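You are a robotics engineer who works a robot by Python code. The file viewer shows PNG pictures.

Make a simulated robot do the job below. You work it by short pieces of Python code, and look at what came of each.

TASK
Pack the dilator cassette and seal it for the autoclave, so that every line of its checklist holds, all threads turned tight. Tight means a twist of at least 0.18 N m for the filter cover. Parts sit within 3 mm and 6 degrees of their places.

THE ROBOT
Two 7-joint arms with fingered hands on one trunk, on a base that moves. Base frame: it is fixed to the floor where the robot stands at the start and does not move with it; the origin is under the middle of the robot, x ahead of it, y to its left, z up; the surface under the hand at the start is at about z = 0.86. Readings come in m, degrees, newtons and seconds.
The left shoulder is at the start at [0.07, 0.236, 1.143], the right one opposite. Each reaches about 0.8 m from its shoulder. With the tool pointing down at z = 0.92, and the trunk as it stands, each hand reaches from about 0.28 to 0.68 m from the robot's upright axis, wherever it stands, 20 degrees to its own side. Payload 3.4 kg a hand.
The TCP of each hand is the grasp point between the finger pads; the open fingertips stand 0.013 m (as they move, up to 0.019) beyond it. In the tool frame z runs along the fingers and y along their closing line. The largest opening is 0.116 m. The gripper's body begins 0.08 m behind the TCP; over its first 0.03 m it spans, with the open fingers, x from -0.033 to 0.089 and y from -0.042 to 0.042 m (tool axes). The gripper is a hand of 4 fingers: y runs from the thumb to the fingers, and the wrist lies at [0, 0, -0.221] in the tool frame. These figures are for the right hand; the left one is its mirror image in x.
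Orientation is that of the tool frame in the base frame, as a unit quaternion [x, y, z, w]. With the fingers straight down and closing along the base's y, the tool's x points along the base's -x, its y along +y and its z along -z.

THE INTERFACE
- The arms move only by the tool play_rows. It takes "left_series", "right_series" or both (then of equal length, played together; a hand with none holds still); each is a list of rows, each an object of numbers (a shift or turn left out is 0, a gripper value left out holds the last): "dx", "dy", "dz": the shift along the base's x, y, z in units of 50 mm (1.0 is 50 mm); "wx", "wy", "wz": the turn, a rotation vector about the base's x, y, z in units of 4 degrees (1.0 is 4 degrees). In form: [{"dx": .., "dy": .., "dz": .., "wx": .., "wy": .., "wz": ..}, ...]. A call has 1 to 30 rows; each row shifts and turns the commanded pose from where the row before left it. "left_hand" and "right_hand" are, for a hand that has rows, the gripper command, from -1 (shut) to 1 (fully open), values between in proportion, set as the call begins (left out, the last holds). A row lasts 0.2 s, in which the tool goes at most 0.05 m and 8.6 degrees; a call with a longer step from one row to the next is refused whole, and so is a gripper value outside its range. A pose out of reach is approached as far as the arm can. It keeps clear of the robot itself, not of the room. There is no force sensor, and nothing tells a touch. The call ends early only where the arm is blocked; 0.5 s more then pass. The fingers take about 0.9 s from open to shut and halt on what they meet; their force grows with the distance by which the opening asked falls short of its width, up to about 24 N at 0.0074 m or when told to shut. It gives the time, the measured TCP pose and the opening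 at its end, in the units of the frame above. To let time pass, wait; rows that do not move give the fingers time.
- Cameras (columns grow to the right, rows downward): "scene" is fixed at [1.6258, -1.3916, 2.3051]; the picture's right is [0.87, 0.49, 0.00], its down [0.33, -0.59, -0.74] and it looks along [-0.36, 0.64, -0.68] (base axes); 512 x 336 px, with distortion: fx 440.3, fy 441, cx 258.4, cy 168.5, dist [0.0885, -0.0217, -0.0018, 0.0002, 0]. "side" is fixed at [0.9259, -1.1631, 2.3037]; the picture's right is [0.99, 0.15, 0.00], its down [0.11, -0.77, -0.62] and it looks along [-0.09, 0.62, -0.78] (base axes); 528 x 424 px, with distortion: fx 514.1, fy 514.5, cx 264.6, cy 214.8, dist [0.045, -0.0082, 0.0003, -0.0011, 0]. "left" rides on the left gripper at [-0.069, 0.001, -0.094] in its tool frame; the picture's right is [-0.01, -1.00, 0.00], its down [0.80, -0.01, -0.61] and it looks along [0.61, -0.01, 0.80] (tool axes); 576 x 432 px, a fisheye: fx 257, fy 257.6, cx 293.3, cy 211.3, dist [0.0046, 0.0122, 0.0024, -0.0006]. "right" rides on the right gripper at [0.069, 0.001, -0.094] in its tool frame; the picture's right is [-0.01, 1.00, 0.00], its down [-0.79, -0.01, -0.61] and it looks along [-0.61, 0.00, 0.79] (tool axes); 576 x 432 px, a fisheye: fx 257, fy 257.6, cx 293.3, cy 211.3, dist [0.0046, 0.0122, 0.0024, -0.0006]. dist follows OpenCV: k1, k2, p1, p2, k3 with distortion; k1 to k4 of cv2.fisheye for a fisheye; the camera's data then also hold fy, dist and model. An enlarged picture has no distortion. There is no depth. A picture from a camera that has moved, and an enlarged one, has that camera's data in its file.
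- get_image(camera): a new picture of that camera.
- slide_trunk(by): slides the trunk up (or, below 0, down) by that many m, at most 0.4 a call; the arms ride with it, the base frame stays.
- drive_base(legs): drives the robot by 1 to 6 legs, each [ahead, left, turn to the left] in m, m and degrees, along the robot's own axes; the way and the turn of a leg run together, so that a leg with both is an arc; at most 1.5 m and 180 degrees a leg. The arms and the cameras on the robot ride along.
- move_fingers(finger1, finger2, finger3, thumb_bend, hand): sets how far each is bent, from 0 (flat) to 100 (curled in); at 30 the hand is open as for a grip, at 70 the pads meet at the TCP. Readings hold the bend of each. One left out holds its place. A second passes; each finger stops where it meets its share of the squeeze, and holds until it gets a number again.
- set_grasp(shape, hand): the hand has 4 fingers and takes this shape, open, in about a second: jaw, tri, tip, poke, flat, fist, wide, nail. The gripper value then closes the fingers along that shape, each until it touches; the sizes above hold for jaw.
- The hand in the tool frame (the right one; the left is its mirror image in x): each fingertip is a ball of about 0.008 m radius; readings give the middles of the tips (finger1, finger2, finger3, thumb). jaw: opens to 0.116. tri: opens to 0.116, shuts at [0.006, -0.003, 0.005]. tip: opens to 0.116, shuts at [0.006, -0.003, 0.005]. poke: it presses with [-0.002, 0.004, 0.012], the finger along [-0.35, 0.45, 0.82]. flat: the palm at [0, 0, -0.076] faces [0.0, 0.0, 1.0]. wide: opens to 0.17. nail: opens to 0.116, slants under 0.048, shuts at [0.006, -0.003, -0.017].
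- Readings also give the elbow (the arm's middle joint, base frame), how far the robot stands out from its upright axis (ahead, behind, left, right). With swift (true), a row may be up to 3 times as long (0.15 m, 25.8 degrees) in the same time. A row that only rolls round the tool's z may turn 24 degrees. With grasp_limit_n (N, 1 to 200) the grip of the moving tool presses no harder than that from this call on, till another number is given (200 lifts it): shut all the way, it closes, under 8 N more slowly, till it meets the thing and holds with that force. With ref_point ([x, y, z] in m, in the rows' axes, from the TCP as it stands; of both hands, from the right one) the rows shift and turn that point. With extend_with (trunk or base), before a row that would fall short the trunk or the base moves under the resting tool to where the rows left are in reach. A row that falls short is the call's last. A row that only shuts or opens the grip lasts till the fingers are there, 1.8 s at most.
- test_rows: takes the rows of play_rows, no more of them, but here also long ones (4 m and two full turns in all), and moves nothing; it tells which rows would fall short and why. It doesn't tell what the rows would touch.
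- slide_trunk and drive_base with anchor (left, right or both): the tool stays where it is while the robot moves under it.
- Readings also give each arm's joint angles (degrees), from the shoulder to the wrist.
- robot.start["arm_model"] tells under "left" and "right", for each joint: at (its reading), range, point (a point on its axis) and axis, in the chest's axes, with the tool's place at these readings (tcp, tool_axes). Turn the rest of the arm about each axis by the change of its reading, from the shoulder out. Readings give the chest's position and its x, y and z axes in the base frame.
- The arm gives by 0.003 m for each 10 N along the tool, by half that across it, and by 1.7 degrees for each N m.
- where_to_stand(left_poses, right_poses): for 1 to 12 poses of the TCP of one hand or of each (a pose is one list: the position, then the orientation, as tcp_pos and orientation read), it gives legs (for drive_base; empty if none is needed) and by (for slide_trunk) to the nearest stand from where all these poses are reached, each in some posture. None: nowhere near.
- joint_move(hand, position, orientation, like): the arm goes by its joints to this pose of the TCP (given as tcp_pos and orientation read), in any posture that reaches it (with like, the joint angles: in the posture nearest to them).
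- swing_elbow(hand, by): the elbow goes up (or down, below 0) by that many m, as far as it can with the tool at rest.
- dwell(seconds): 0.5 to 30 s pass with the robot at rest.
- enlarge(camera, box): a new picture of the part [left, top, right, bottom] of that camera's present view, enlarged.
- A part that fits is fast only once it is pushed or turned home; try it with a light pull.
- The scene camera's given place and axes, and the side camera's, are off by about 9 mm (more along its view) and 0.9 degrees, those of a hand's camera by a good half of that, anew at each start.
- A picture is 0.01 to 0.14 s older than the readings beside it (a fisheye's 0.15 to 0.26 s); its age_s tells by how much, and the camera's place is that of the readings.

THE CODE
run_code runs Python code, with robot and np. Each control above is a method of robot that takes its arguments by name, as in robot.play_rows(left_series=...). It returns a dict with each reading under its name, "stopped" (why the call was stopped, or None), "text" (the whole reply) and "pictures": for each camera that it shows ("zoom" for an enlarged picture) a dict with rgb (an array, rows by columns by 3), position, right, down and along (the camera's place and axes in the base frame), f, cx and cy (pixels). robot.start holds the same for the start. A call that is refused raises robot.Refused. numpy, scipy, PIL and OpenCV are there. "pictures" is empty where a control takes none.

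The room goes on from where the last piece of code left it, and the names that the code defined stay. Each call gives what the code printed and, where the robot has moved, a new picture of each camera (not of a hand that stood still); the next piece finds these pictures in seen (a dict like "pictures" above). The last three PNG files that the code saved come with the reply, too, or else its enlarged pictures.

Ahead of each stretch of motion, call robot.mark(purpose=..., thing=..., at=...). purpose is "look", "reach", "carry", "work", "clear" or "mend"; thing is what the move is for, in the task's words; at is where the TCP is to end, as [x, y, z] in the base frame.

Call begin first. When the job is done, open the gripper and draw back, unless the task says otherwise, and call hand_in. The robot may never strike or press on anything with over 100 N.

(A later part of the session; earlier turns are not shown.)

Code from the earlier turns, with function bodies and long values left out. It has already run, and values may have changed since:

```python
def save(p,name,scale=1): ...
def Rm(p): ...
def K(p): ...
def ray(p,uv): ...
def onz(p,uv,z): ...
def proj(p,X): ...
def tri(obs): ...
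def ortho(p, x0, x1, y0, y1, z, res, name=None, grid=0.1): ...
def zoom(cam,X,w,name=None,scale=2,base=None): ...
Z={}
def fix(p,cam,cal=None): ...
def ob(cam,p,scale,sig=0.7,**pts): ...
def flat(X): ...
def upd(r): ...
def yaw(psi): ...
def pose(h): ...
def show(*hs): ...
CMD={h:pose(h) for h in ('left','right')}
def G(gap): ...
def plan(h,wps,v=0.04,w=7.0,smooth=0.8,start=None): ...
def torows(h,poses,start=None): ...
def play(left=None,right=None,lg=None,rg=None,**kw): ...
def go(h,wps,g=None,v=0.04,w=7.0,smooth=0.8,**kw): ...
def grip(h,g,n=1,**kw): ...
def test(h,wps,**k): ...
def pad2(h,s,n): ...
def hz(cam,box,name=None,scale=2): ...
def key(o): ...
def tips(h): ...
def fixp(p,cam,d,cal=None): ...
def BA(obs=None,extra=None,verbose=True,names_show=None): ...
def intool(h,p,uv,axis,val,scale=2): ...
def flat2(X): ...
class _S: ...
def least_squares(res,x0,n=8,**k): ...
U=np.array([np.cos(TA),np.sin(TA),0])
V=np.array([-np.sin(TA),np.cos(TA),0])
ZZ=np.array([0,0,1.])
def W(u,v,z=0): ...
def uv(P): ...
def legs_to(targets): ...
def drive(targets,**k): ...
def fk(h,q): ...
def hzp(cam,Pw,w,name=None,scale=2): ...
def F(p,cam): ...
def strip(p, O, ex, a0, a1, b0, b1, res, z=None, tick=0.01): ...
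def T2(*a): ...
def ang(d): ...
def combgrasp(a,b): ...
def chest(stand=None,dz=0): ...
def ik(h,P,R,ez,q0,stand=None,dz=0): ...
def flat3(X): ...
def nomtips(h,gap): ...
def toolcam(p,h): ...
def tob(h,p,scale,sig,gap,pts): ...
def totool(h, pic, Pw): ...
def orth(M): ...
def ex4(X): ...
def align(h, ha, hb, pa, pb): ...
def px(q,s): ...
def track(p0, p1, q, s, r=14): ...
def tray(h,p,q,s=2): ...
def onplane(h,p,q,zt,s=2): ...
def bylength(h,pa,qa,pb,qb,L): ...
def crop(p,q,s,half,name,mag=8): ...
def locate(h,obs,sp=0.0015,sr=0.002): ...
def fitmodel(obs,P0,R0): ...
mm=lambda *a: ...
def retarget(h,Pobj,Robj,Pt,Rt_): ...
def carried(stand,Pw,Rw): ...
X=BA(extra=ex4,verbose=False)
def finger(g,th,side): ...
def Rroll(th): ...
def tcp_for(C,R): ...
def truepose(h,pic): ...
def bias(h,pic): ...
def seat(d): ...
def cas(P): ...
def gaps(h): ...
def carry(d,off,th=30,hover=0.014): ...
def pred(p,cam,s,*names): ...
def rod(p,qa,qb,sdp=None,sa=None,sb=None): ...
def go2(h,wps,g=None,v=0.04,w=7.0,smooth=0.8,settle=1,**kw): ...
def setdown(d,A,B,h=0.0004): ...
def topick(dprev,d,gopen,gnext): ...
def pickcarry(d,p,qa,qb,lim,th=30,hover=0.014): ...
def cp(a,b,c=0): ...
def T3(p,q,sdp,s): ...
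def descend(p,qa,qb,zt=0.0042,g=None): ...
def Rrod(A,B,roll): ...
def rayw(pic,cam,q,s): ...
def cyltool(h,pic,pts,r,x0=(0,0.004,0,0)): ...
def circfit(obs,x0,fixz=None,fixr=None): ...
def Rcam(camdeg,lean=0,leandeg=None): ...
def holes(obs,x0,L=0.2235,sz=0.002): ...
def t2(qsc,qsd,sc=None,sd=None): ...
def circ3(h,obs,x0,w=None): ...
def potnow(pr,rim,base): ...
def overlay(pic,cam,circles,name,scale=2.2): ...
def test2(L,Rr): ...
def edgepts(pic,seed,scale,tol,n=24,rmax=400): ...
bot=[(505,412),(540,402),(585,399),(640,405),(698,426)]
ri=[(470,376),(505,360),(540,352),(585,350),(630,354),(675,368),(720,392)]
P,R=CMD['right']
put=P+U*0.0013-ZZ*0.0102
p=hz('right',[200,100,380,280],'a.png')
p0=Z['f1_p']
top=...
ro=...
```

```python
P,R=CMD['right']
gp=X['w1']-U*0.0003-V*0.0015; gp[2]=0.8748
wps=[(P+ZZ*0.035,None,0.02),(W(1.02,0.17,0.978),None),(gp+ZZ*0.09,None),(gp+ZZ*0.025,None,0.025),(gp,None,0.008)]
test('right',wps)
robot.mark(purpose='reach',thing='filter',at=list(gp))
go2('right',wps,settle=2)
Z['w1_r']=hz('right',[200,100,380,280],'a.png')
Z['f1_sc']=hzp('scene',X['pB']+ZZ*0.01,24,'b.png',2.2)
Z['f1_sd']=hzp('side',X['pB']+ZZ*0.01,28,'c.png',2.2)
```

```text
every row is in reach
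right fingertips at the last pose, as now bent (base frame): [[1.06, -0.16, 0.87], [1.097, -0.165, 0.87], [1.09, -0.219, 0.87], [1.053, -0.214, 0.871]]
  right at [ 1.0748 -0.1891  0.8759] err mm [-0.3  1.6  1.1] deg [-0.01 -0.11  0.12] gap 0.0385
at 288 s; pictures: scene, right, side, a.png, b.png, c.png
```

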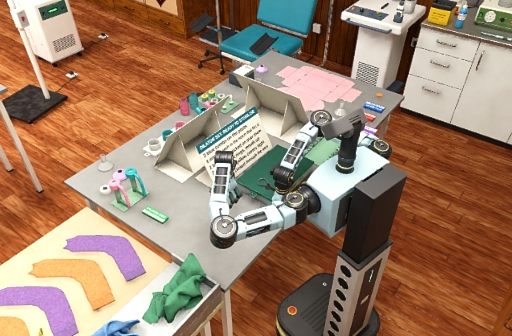

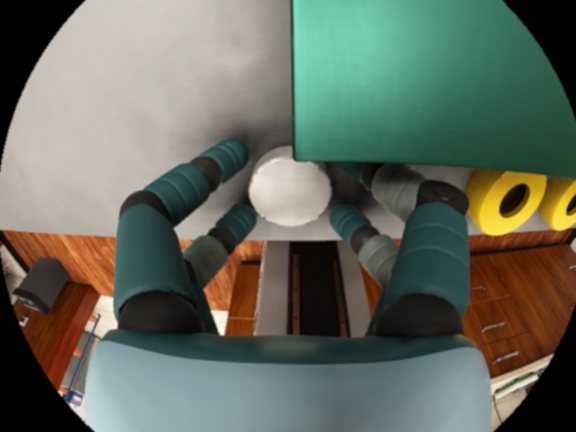

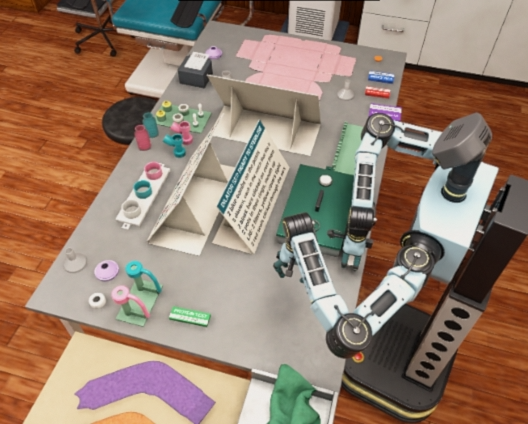

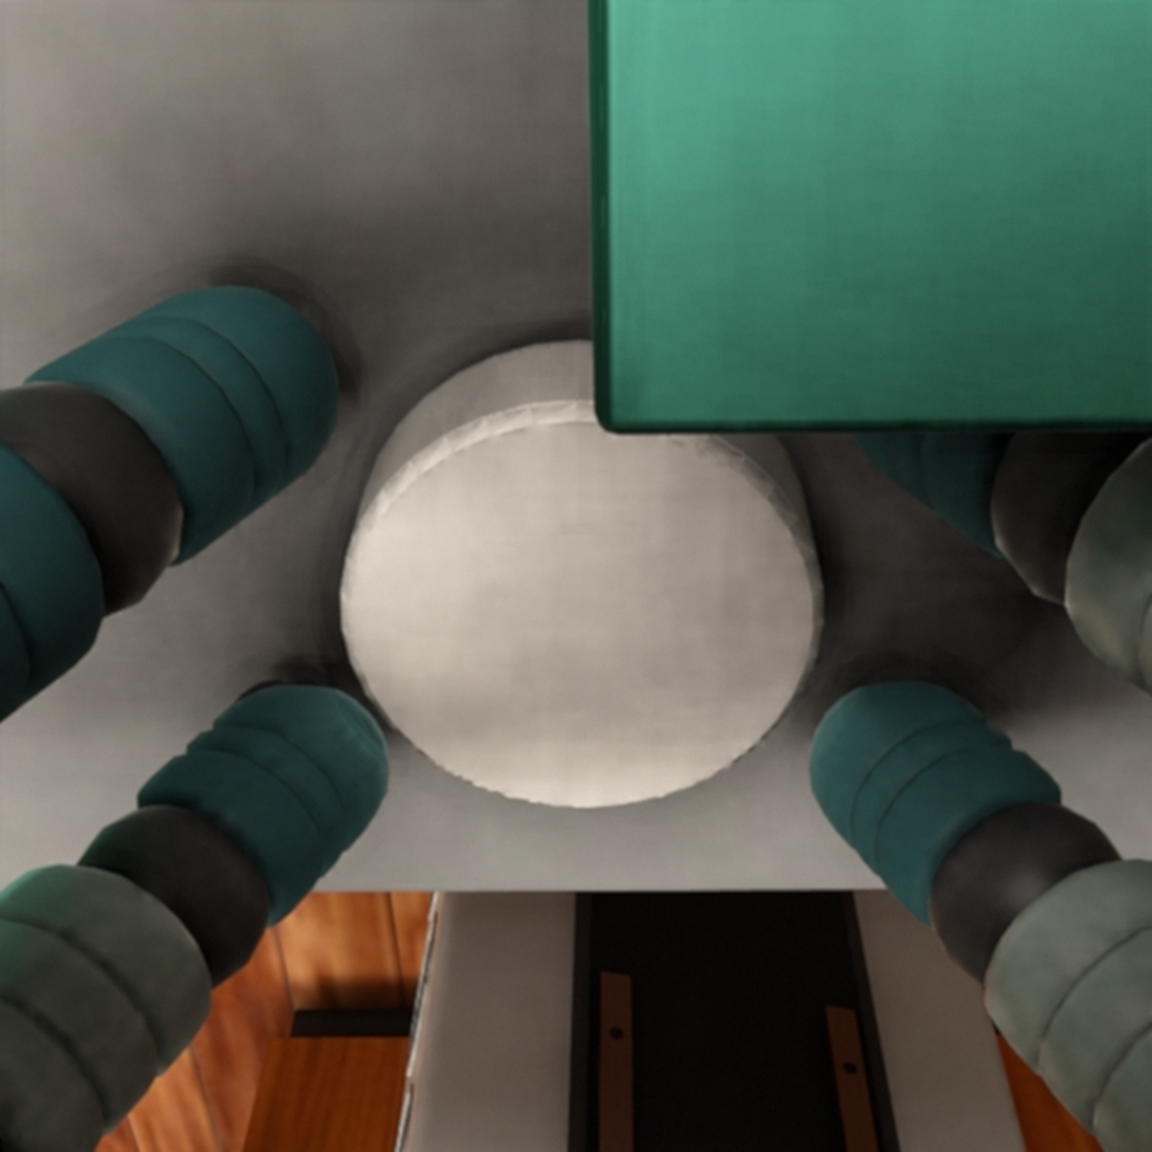

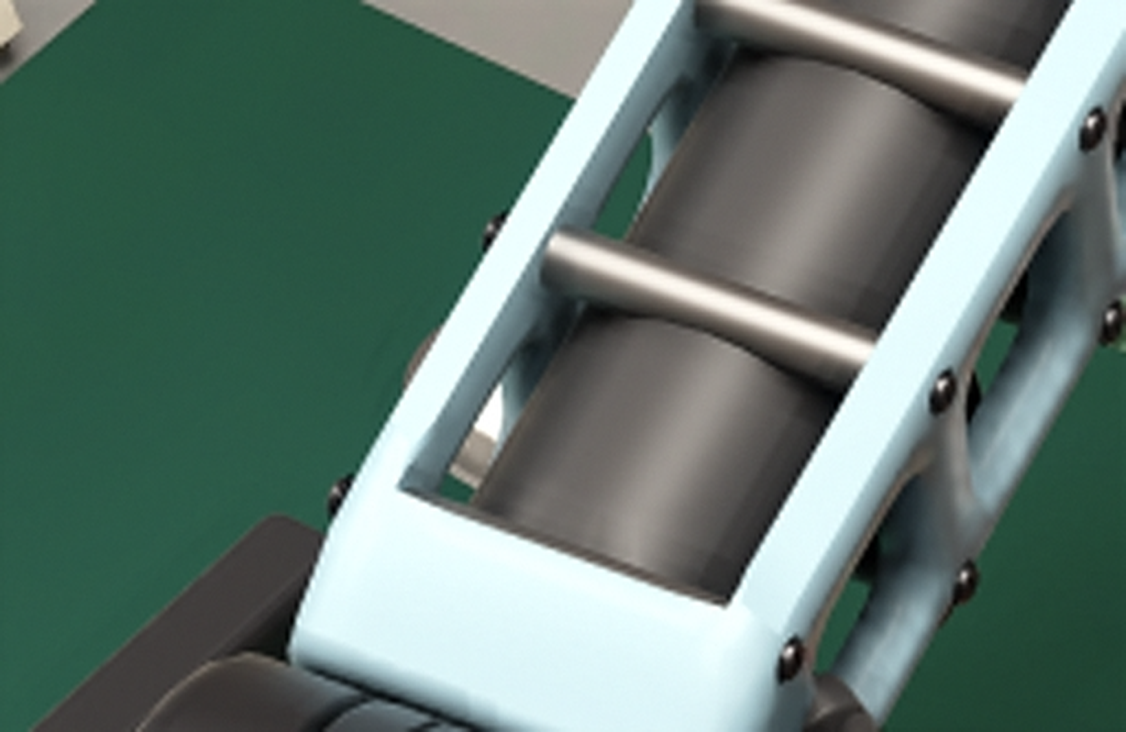

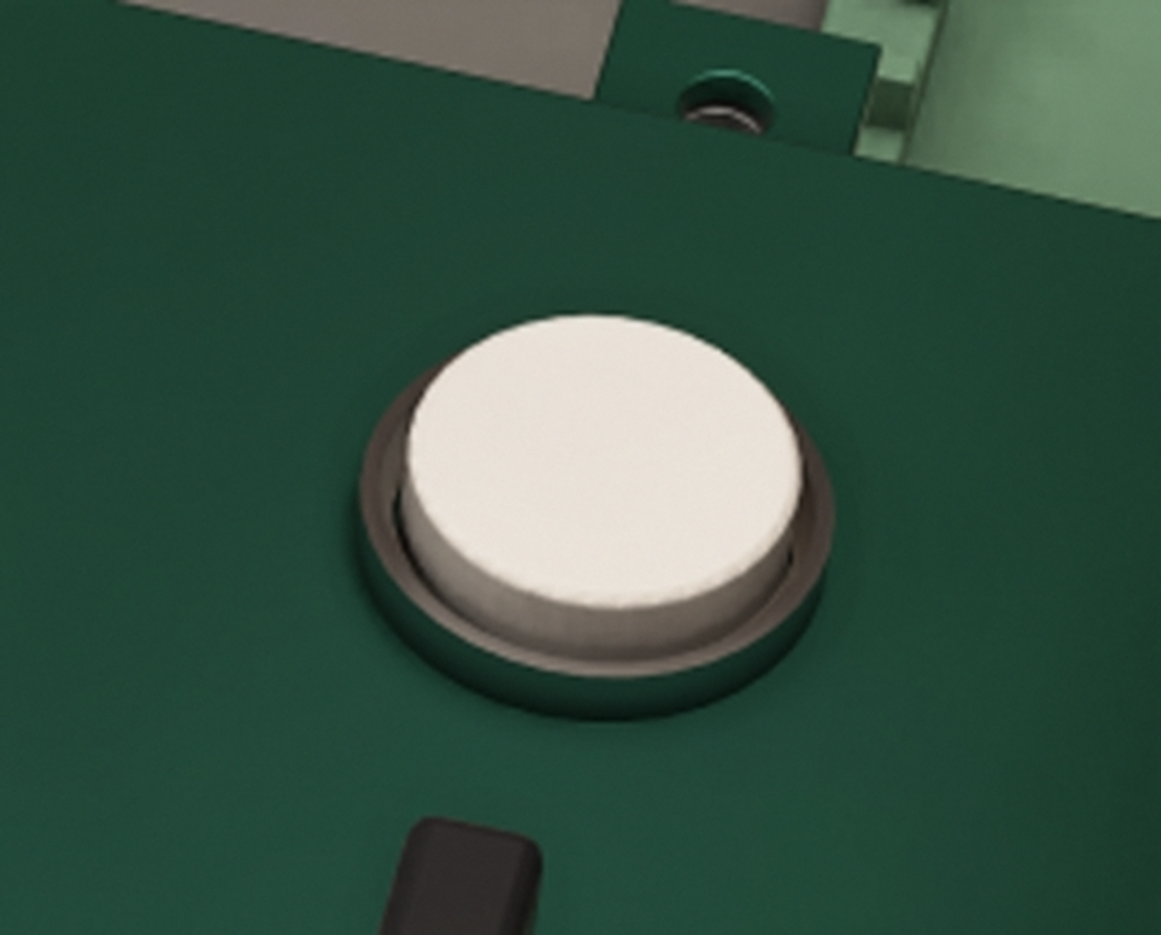

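```python
grip('right',-1,n=1,grasp_limit_n=7); gaps('right')
hov=X['pA']+U*0.0010-V*0.0016; hov[2]=0.949
robot.mark(purpose='carry',thing='filter',at=list(hov-ZZ*0.011))
go2('right',[(gp+ZZ*0.02,None,0.012),(gp+ZZ*0.082,None,0.03),(hov+ZZ*0.012,None,0.035),(hov,None,0.01)],settle=2)
gaps('right')
Z['f2_h']=hz('right',[200,90,380,270],'a.png')
Z['f2_l']=hz('left',[245,280,335,350],'b.png')
Z['f1_r']=hz('right',[500,120,576,220],'c.png')
```

```text
right at [ 1.0752 -0.1886  0.8754] err mm [0.1 2.1 0.6] deg [-0.01 -0.11  0.12] gap 0.0206
gaps 17.6 11.8 mid -1.0 -1.3 z [4.4 3.3 3.9 4.4] [65.0, 67.0, 66.0, 62.0]
  right at [ 0.9345 -0.104   0.9487] err mm [-1.3  2.  -0.3] deg [-0.01 -0.11  0.12] gap 0.0195
gaps 16.7 13.5 mid -1.0 -0.4 z [3.5 4.8 3.9 4.3] [65.0, 67.0, 66.0, 63.0]
at 292 s; pictures: scene, right, side, a.png, b.png, c.png
```

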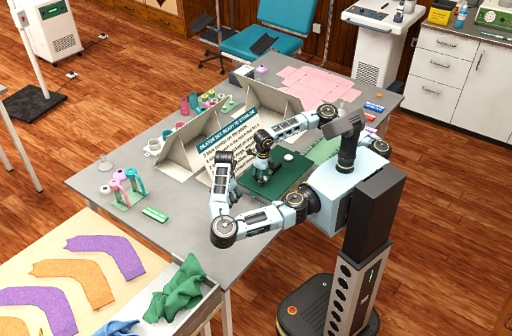

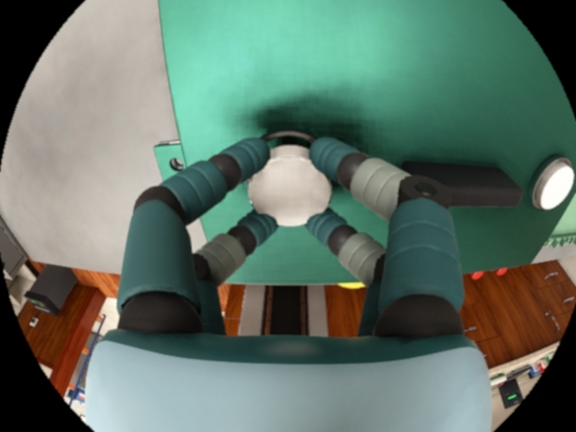

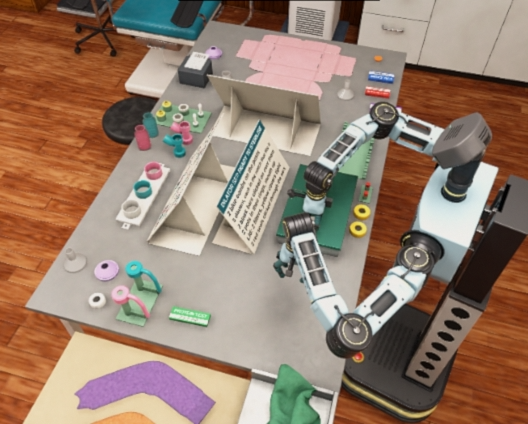

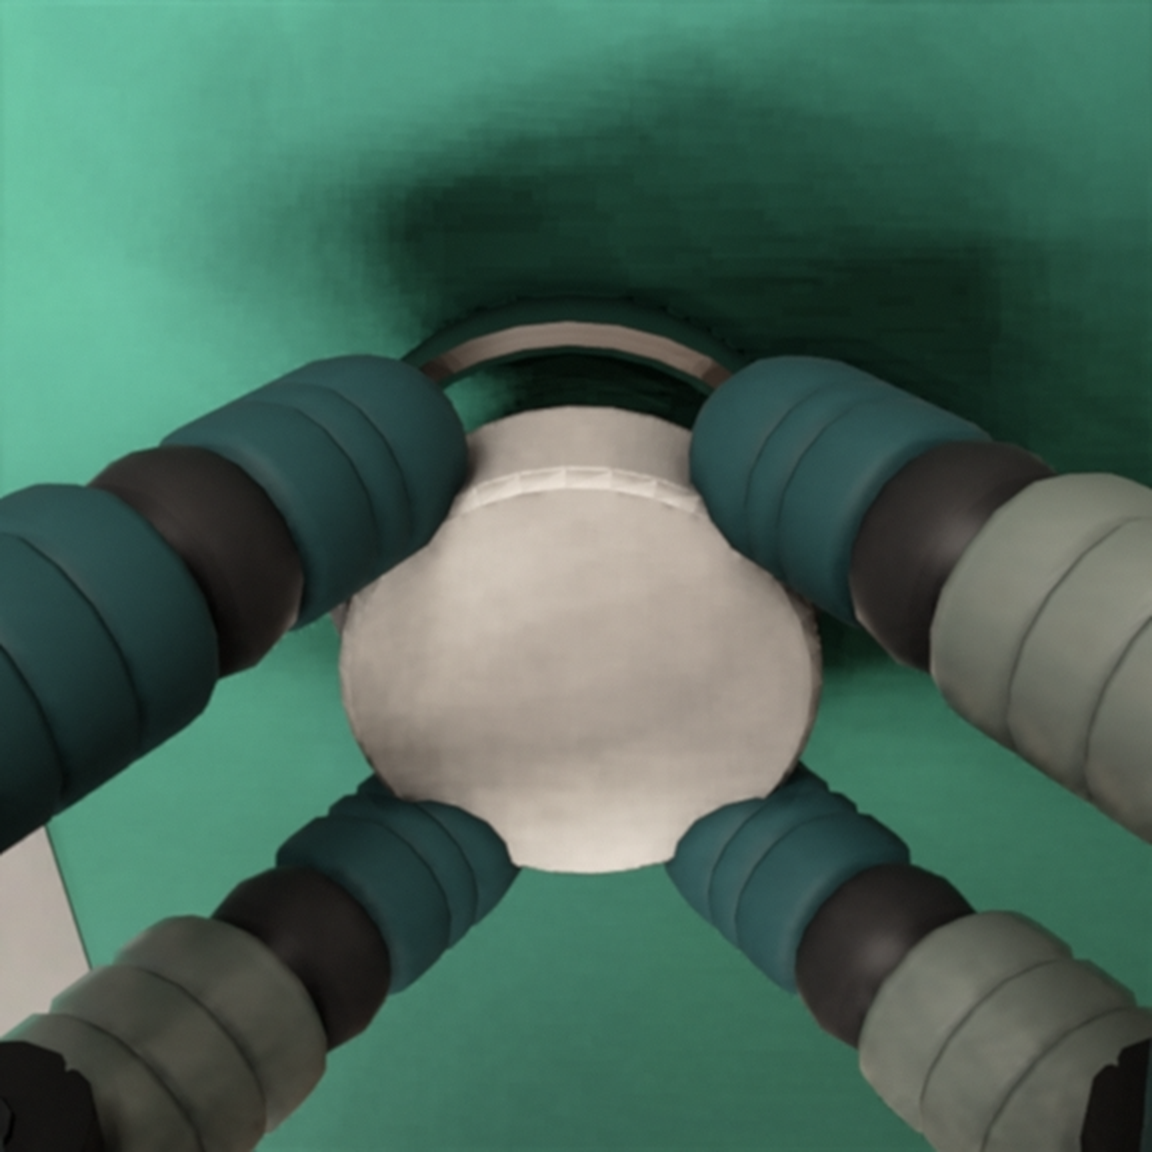

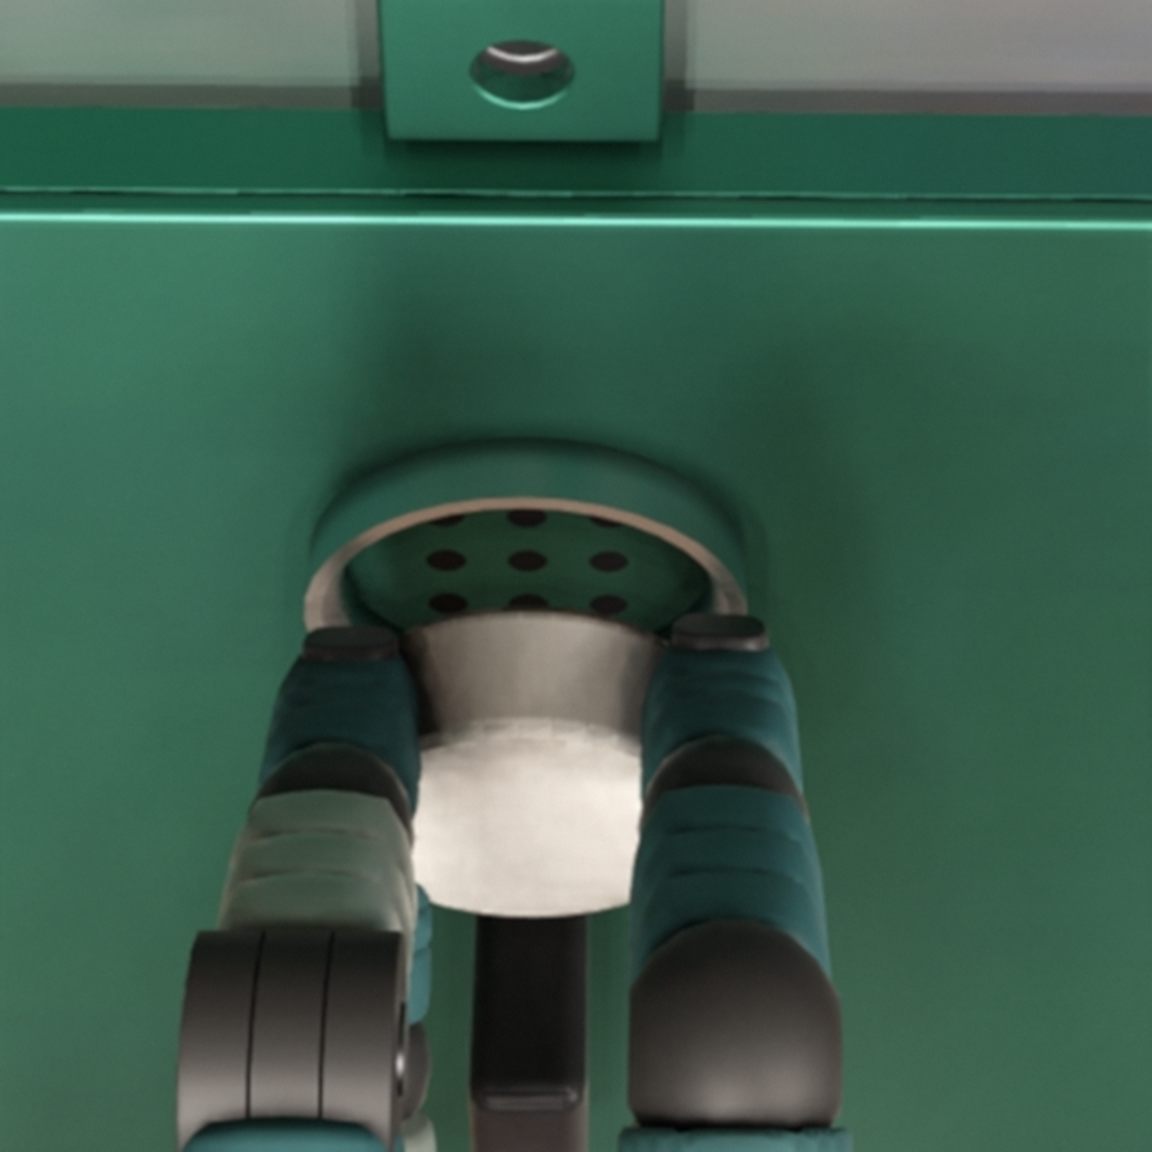

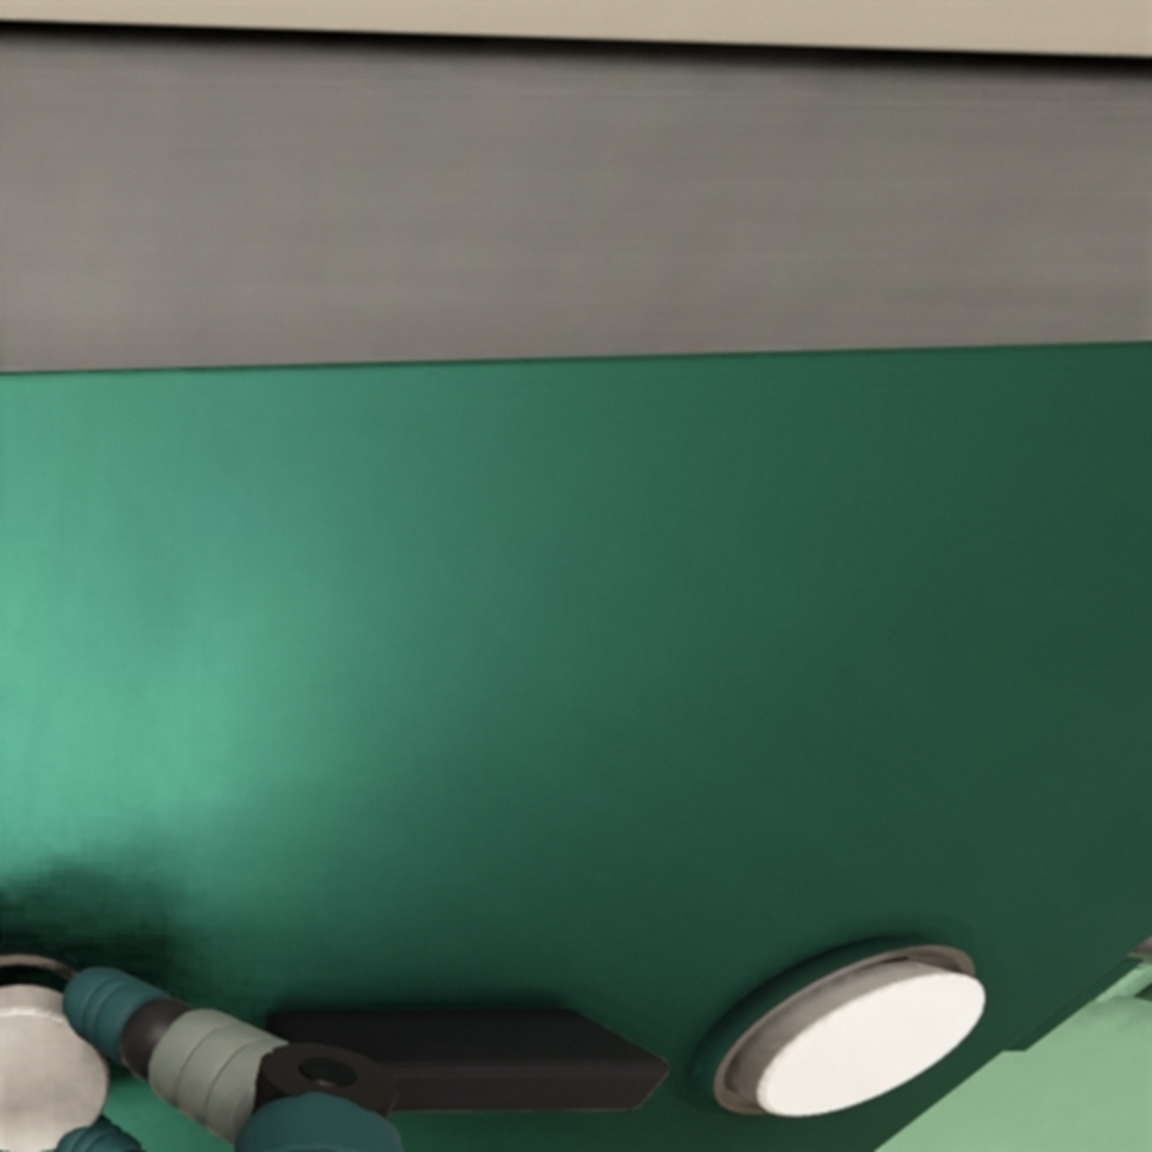

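```python
P,R=CMD['right']
put=P-V*0.0006+U*0.0002-ZZ*0.0102
go2('right',[(put+ZZ*0.006,None,0.004),(put,None,0.004)],smooth=0.5,settle=1)
robot.mark(purpose='clear',thing='filter',at=list(put+ZZ*0.03))
grip('right',G(0.038),n=3); gaps('right')
Z['f2_p']=hz('right',[200,100,380,280],'a.png')
Z['f2_l2']=hz('left',[245,280,335,350],'b.png')
```

```text
right at [ 0.9358 -0.1047  0.9411] err mm [-0.1  1.9  2.3] deg [-0.   -0.    0.12] gap 0.0202
  right at [ 0.9369 -0.1059  0.9387] err mm [ 1.   0.7 -0.1] deg [-0.01 -0.11  0.12] gap 0.0392
gaps 38.1 38.9 mid 0.0 0.3 z [5.3 3.4 4.4 5. ] [57.0, 56.0, 57.0, 57.0]
at 295 s; pictures: scene, right, side, a.png, b.png
```

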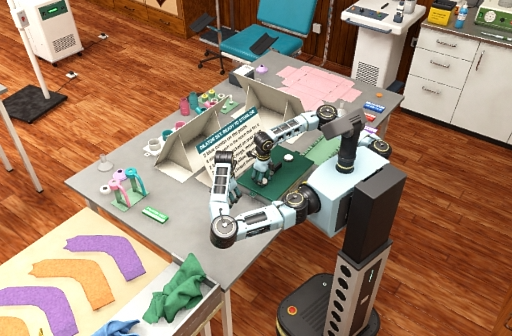

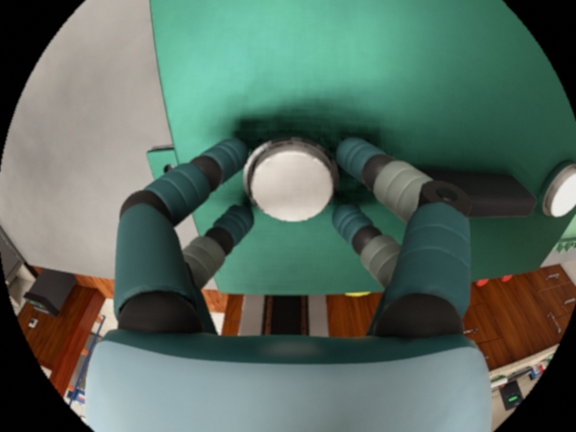

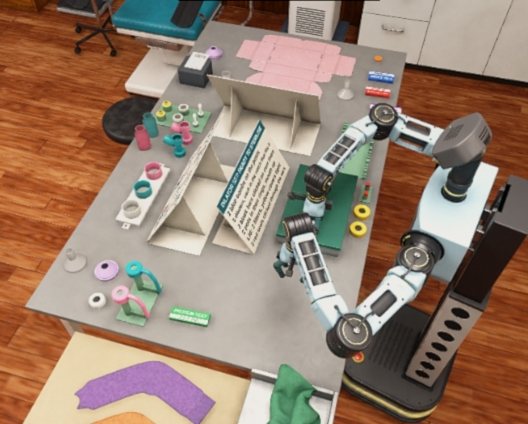

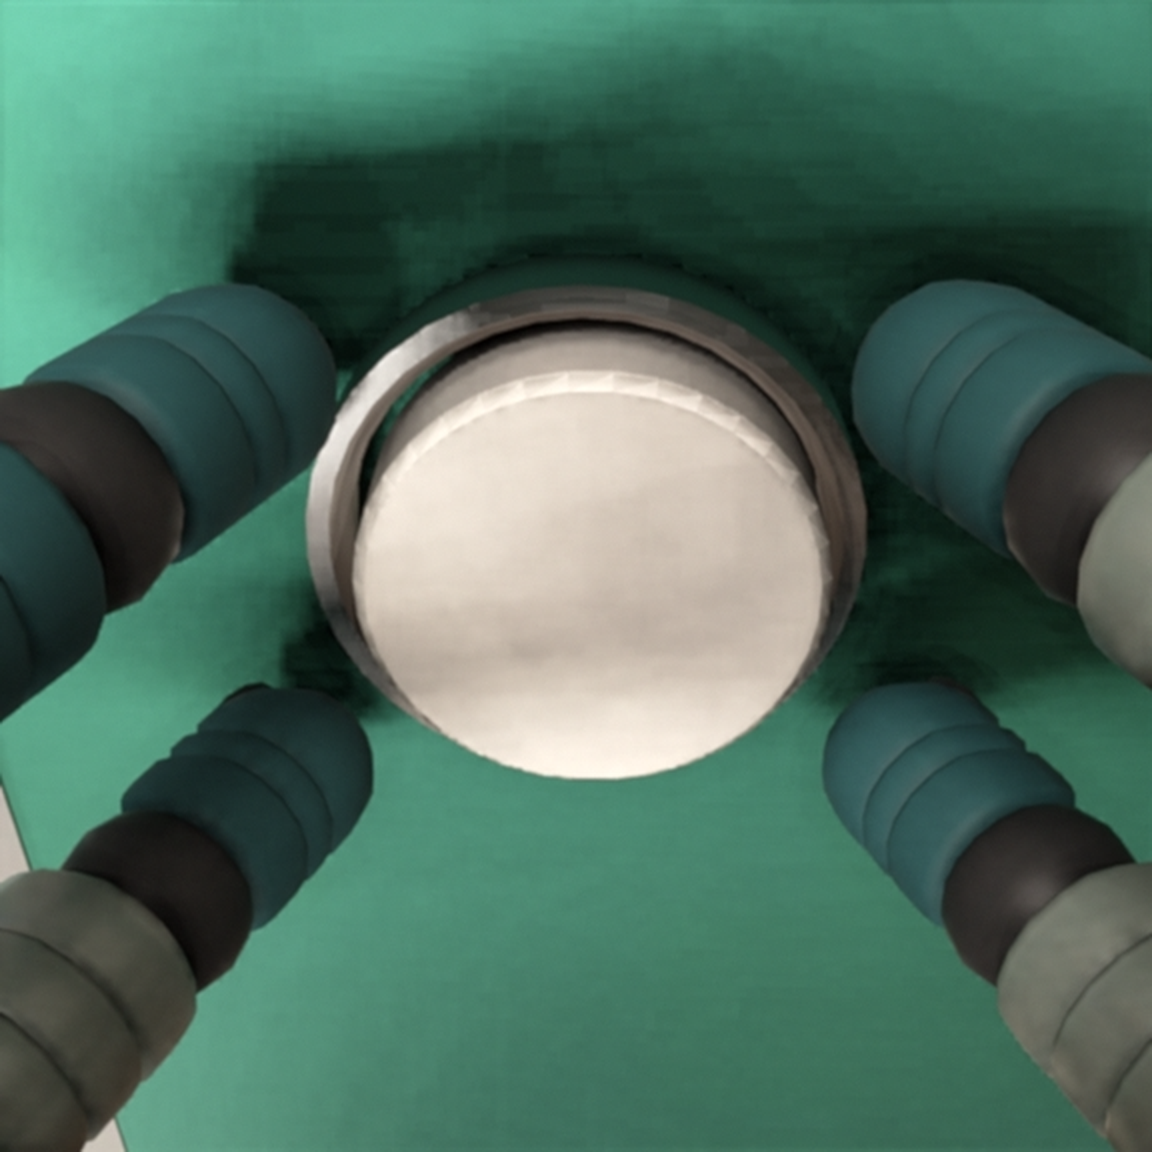

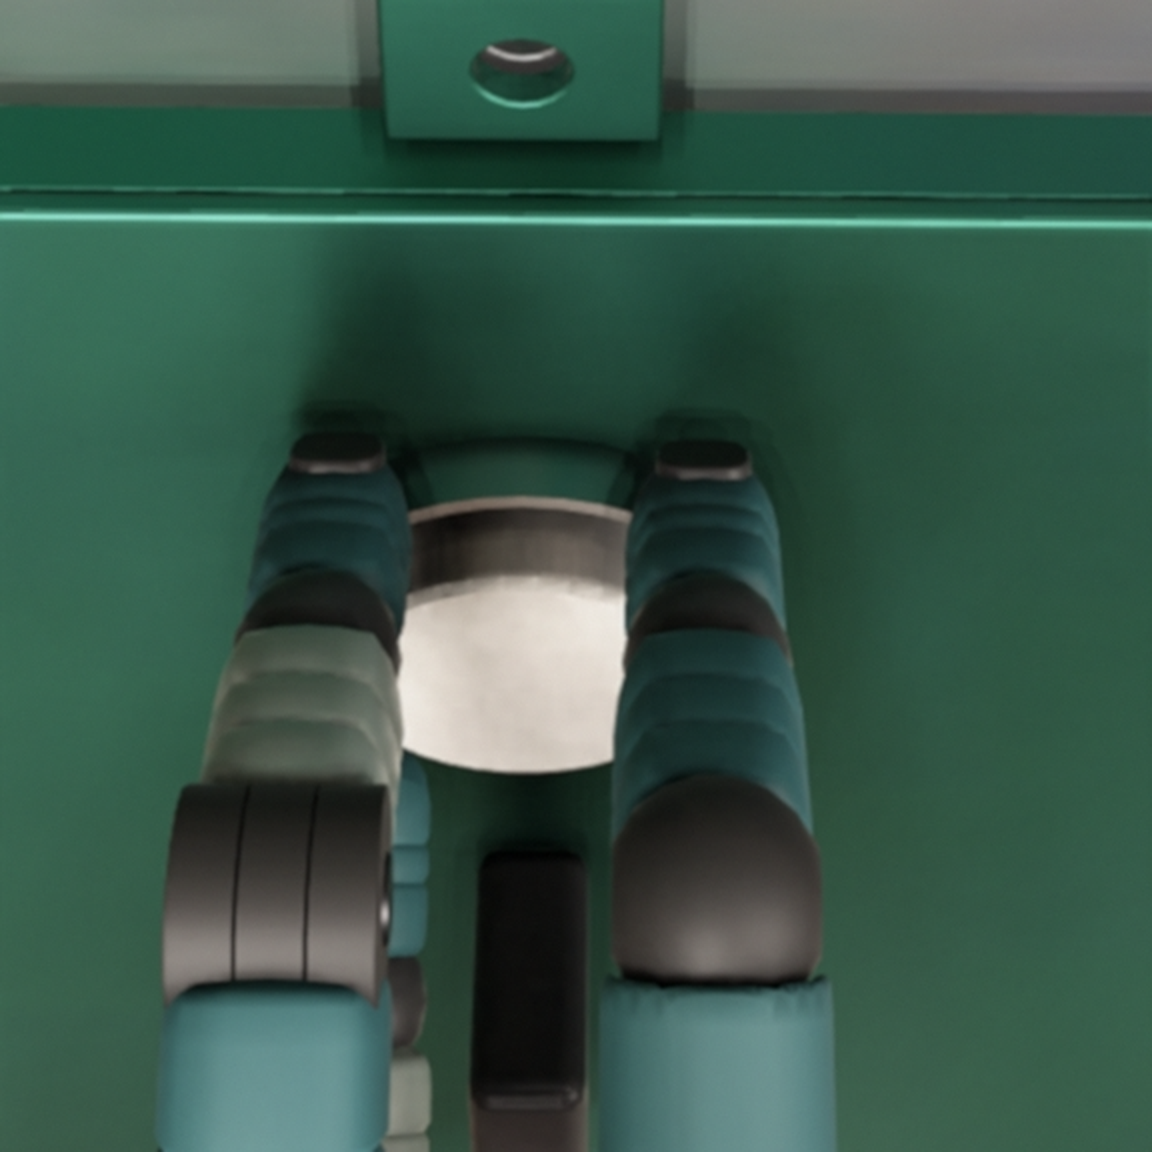

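```python
P,R=CMD['right']
gp=X['y1']-U*0.0003-V*0.0015; gp[2]=0.8767
wps=[(P+ZZ*0.03,None,0.02),(gp+ZZ*0.092,None),(gp+ZZ*0.028,None,0.025),(gp,None,0.01)]
test('right',wps)
robot.mark(purpose='reach',thing='yellow cover',at=list(gp))
go2('right',wps,g=G(0.057),settle=2); gaps('right')
Z['y1_r']=hz('right',[200,100,380,280],'a.png')
Z['fA_l']=hz('left',[245,280,335,350],'b.png')
Z['fA_sc']=hzp('scene',X['pA']+ZZ*0.01,24,'c.png',2.2)
```

```text
every row is in reach
right fingertips at the last pose, as now bent (base frame): [[1.078, -0.026, 0.872], [1.116, -0.031, 0.873], [1.108, -0.085, 0.873], [1.071, -0.08, 0.872]]
  right at [ 1.0925 -0.0552  0.875 ] err mm [-0.7  1.6 -1.7] deg [-0.02 -0.23  0.12] gap 0.0561
gaps 56.1 55.9 mid 0.1 -0.2 z [5.2 3.1 4.5 5.7] [51.0, 51.0, 51.0, 51.0]
at 298 s; pictures: scene, right, side, a.png, b.png, c.png
```

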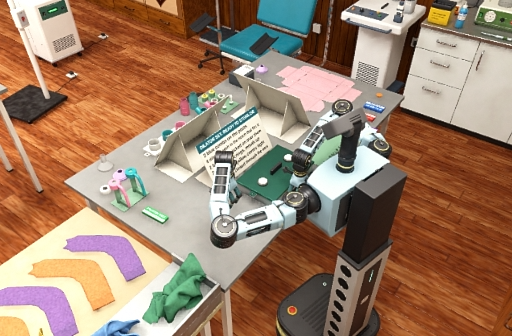

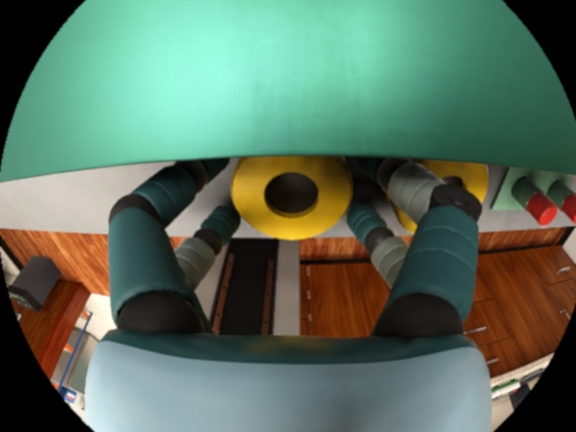

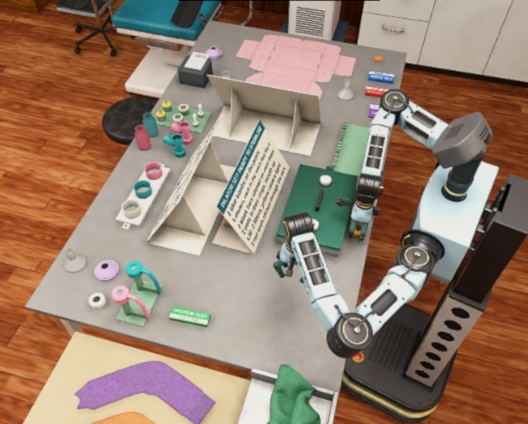

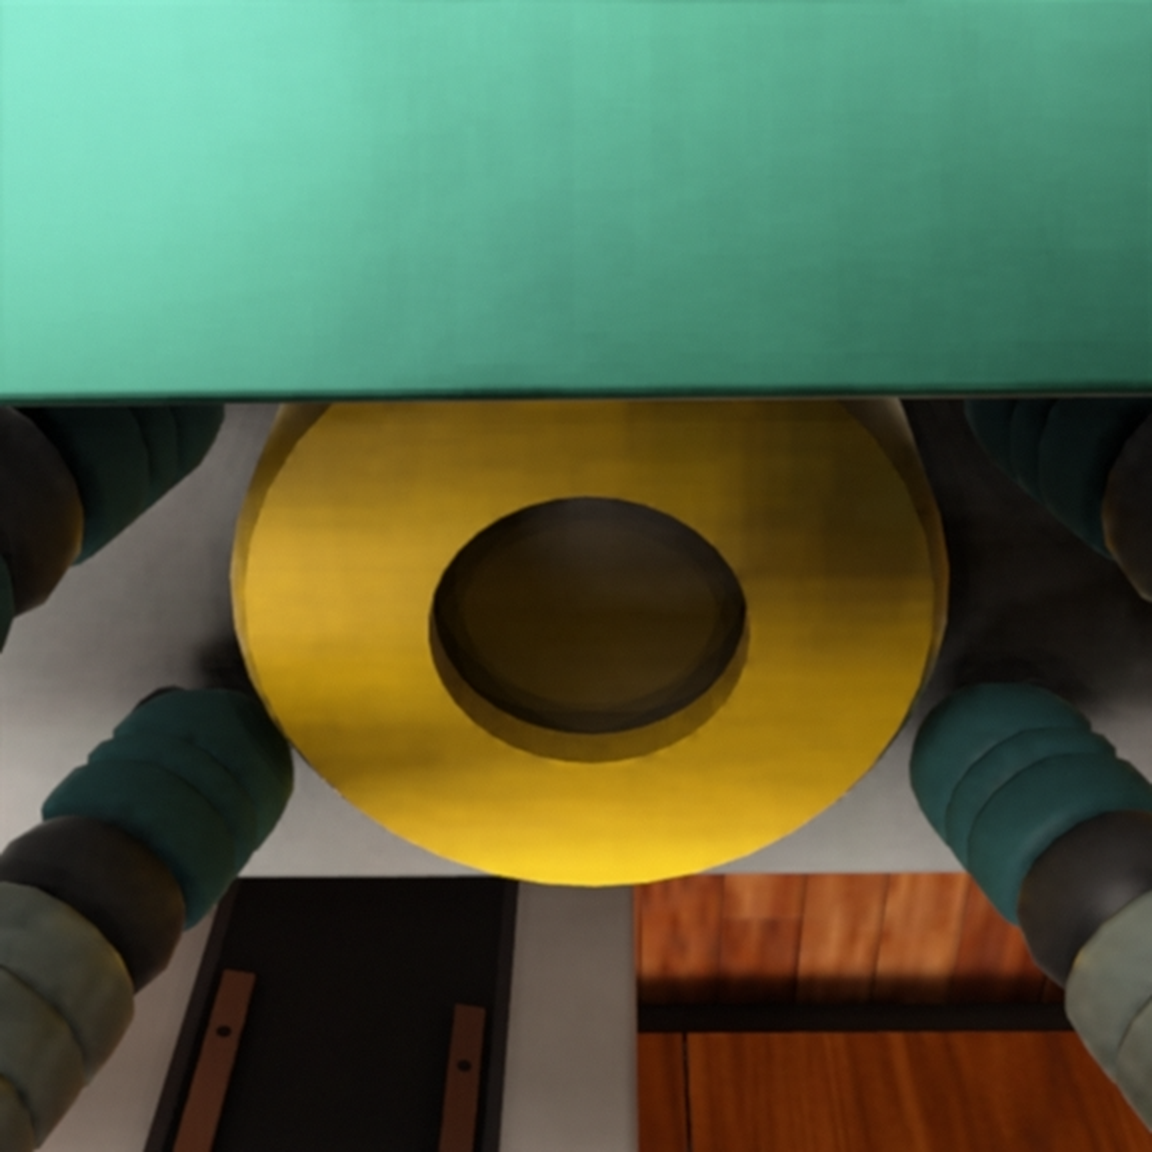

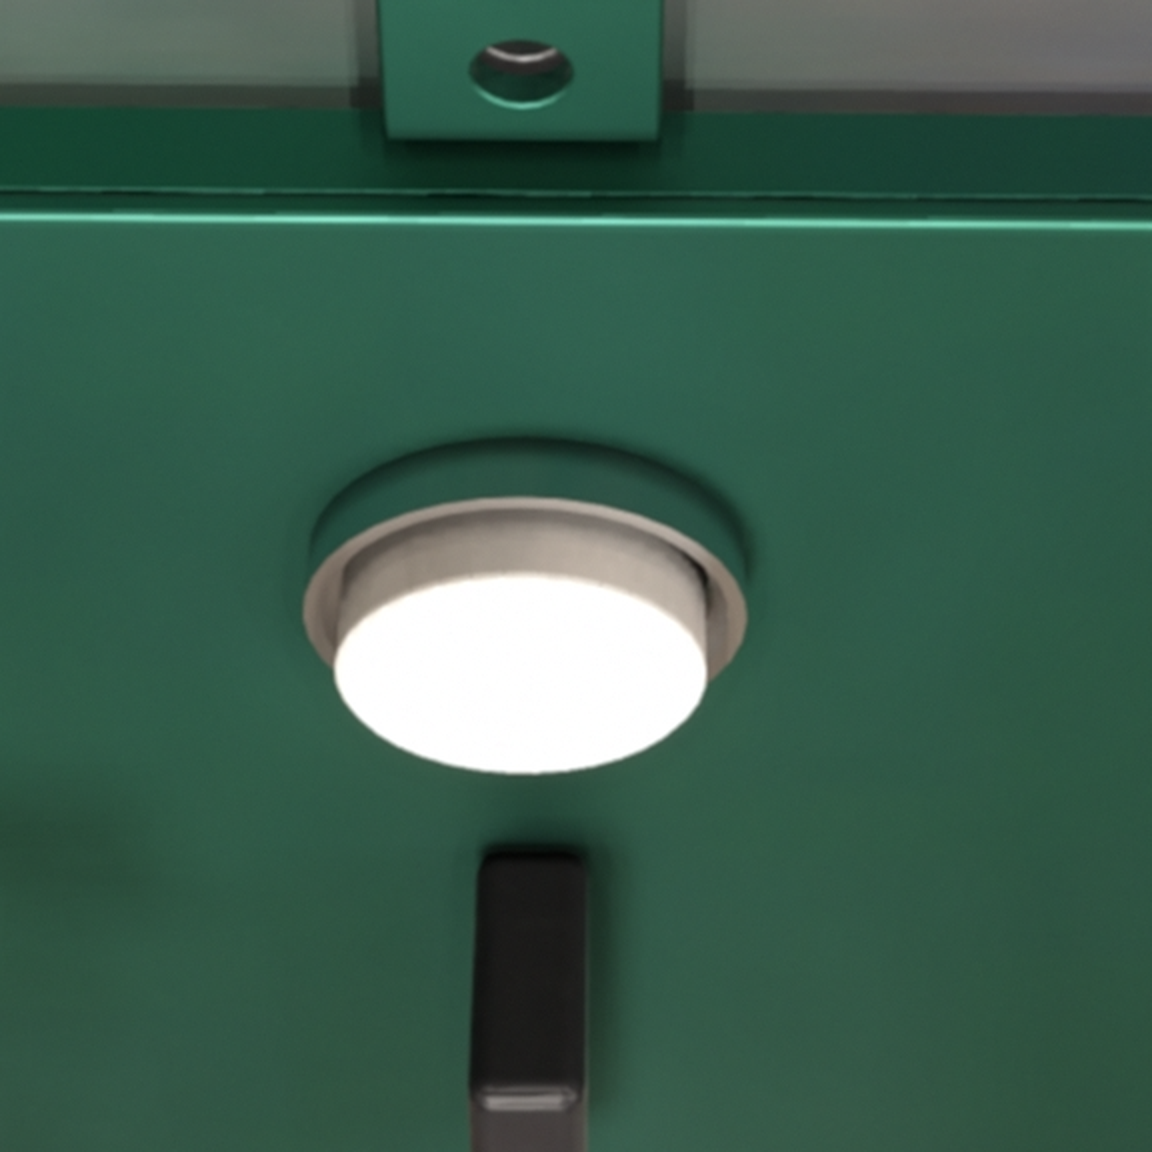

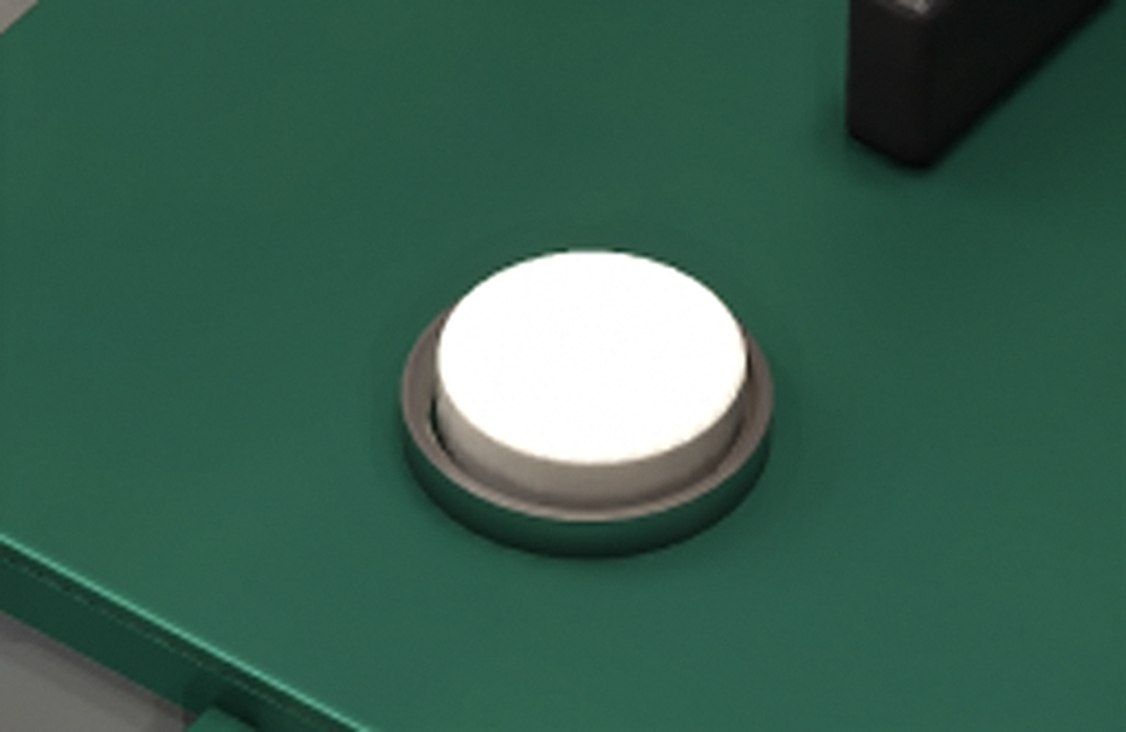

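```python
p=Z['y1_r']
def shape(h,p,qs,zt):
    pts=np.array([onplane(h,p,q,zt)[:2] for q in qs])
    def res(x): return (np.linalg.norm(pts-x[:2],axis=1)-x[2])*1000
    x=least_squares(res,np.r_[pts.mean(0),0.02]).x; print('z',zt,'centre',(x[:2]*1000).round(1),'dia',(x[2]*2000).round(1),'max',np.abs(res(x)).max().round(2)); return x
top=[(335,402),(285,465),(255,530),(245,600),(255,675),(300,758),(385,830),(490,873),(595,886),(700,872),(800,826),(885,750),(925,670),(932,595),(918,520),(885,450),(840,401)]
hole=[(429,625),(445,570),(500,518),(587,496),(675,517),(732,570),(749,625),(730,690),(670,745),(592,762),(510,745),(448,690)]
P,R=truepose('right',p); bias('right',p); print(uv(P))
for zt in (-0.001,-0.002,-0.003,-0.004): shape('right',p,top,zt); shape('right',p,hole,zt)
yt=[(331,570),(370,450),(450,397),(550,381),(680,405),(800,465),(920,570),(997,860),(920,955),(820,986),(680,966),(550,910),(430,800),(355,675)]
yh=[(523,660),(555,587),(630,568),(720,596),(800,665),(838,760),(815,820),(740,848),(630,815),(550,735)]
circfit([(p,'right',2,hole),(Z['y1_l'],'left',2,yh),(Z['row_sd'],'side',2.2,[(563,382),(660,384),(610,343),(612,421)])],np.r_[X['y1'],0.012])
```

```text
true-cmd (u,v,z) mm [-0.5  1.5  1.6] rot [-0.03 -0.26  0.04]
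[1.0903 0.0936 0.8783]
z -0.001 centre [-0.4 -0.6] dia 55.0 max 0.26
z -0.001 centre [-0.4 -0.6] dia 25.8 max 0.13
z -0.002 centre [ 0.2 -0.6] dia 54.5 max 0.26
z -0.002 centre [ 0.3 -0.6] dia 25.5 max 0.13
z -0.003 centre [ 0.9 -0.6] dia 53.9 max 0.25
z -0.003 centre [ 1.  -0.6] dia 25.2 max 0.13
z -0.004 centre [ 1.6 -0.5] dia 53.4 max 0.25
z -0.004 centre [ 1.7 -0.5] dia 25.0 max 0.12
centre [1.0907 0.0931 0.879 ] dia 25.8 rms 0.2
at 298 s; pictures: none, as the robot has not moved
```

```python
grip('right',-1,n=1,grasp_limit_n=12); gaps('right')
hov=X['pA']+U*0.0007-V*0.0018; hov[2]=0.9555
wps=[(gp+ZZ*0.02,None,0.012),(gp+ZZ*0.088,Rcam(188),0.03),(hov+ZZ*0.012,Rcam(300)),(hov,Rcam(320),0.01)]
test('right',wps,w=8.0)
robot.mark(purpose='carry',thing='yellow cover',at=list(hov-ZZ*0.014))
go2('right',wps,w=8.0,settle=2); gaps('right'); show('right')
Z['c1_h']=hz('right',[200,90,380,270],'a.png')
Z['c1_l']=hz('left',[245,280,335,350],'b.png')
Z['c1_sc']=hzp('scene',X['pA']+ZZ*0.015,30,'c.png',2.2)
```

```text
right at [ 1.0924 -0.0553  0.8751] err mm [-0.8  1.5 -1.6] deg [-0.01 -0.11  0.12] gap 0.0426
gaps 41.1 41.9 mid 0.8 0.2 z [4.3 3.8 4.  4. ] [56.0, 56.0, 56.0, 55.0]
every row is in reach
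right fingertips at the last pose, as now bent (base frame): [[0.926, -0.138, 0.952], [0.901, -0.11, 0.951], [0.944, -0.071, 0.952], [0.969, -0.1, 0.952]]
  right at [ 0.936  -0.1038  0.9554] err mm [ 0.5  2.3 -0.1] deg [-0.14 -0.31 -0.1 ] gap 0.042
gaps 40.5 41.5 mid 0.5 0.3 z [3.4 3.8 4.3 4. ] [56.0, 56.0, 56.0, 56.0]
right [ 0.936  -0.1038  0.9554] ypr [132.1    0.31  -0.14] gap 0.042 q [95.8, 1.3, -90.7, 81.7, -83.9, 90.3, -162.2] elbow [1.1159, 0.1433, 1.1738]
base [1.3615, -0.1753, 159.6] chest [1.3562, -0.1751, 1.1463] t 305.0
at 305 s; pictures: scene, right, side, a.png, b.png, c.png
```

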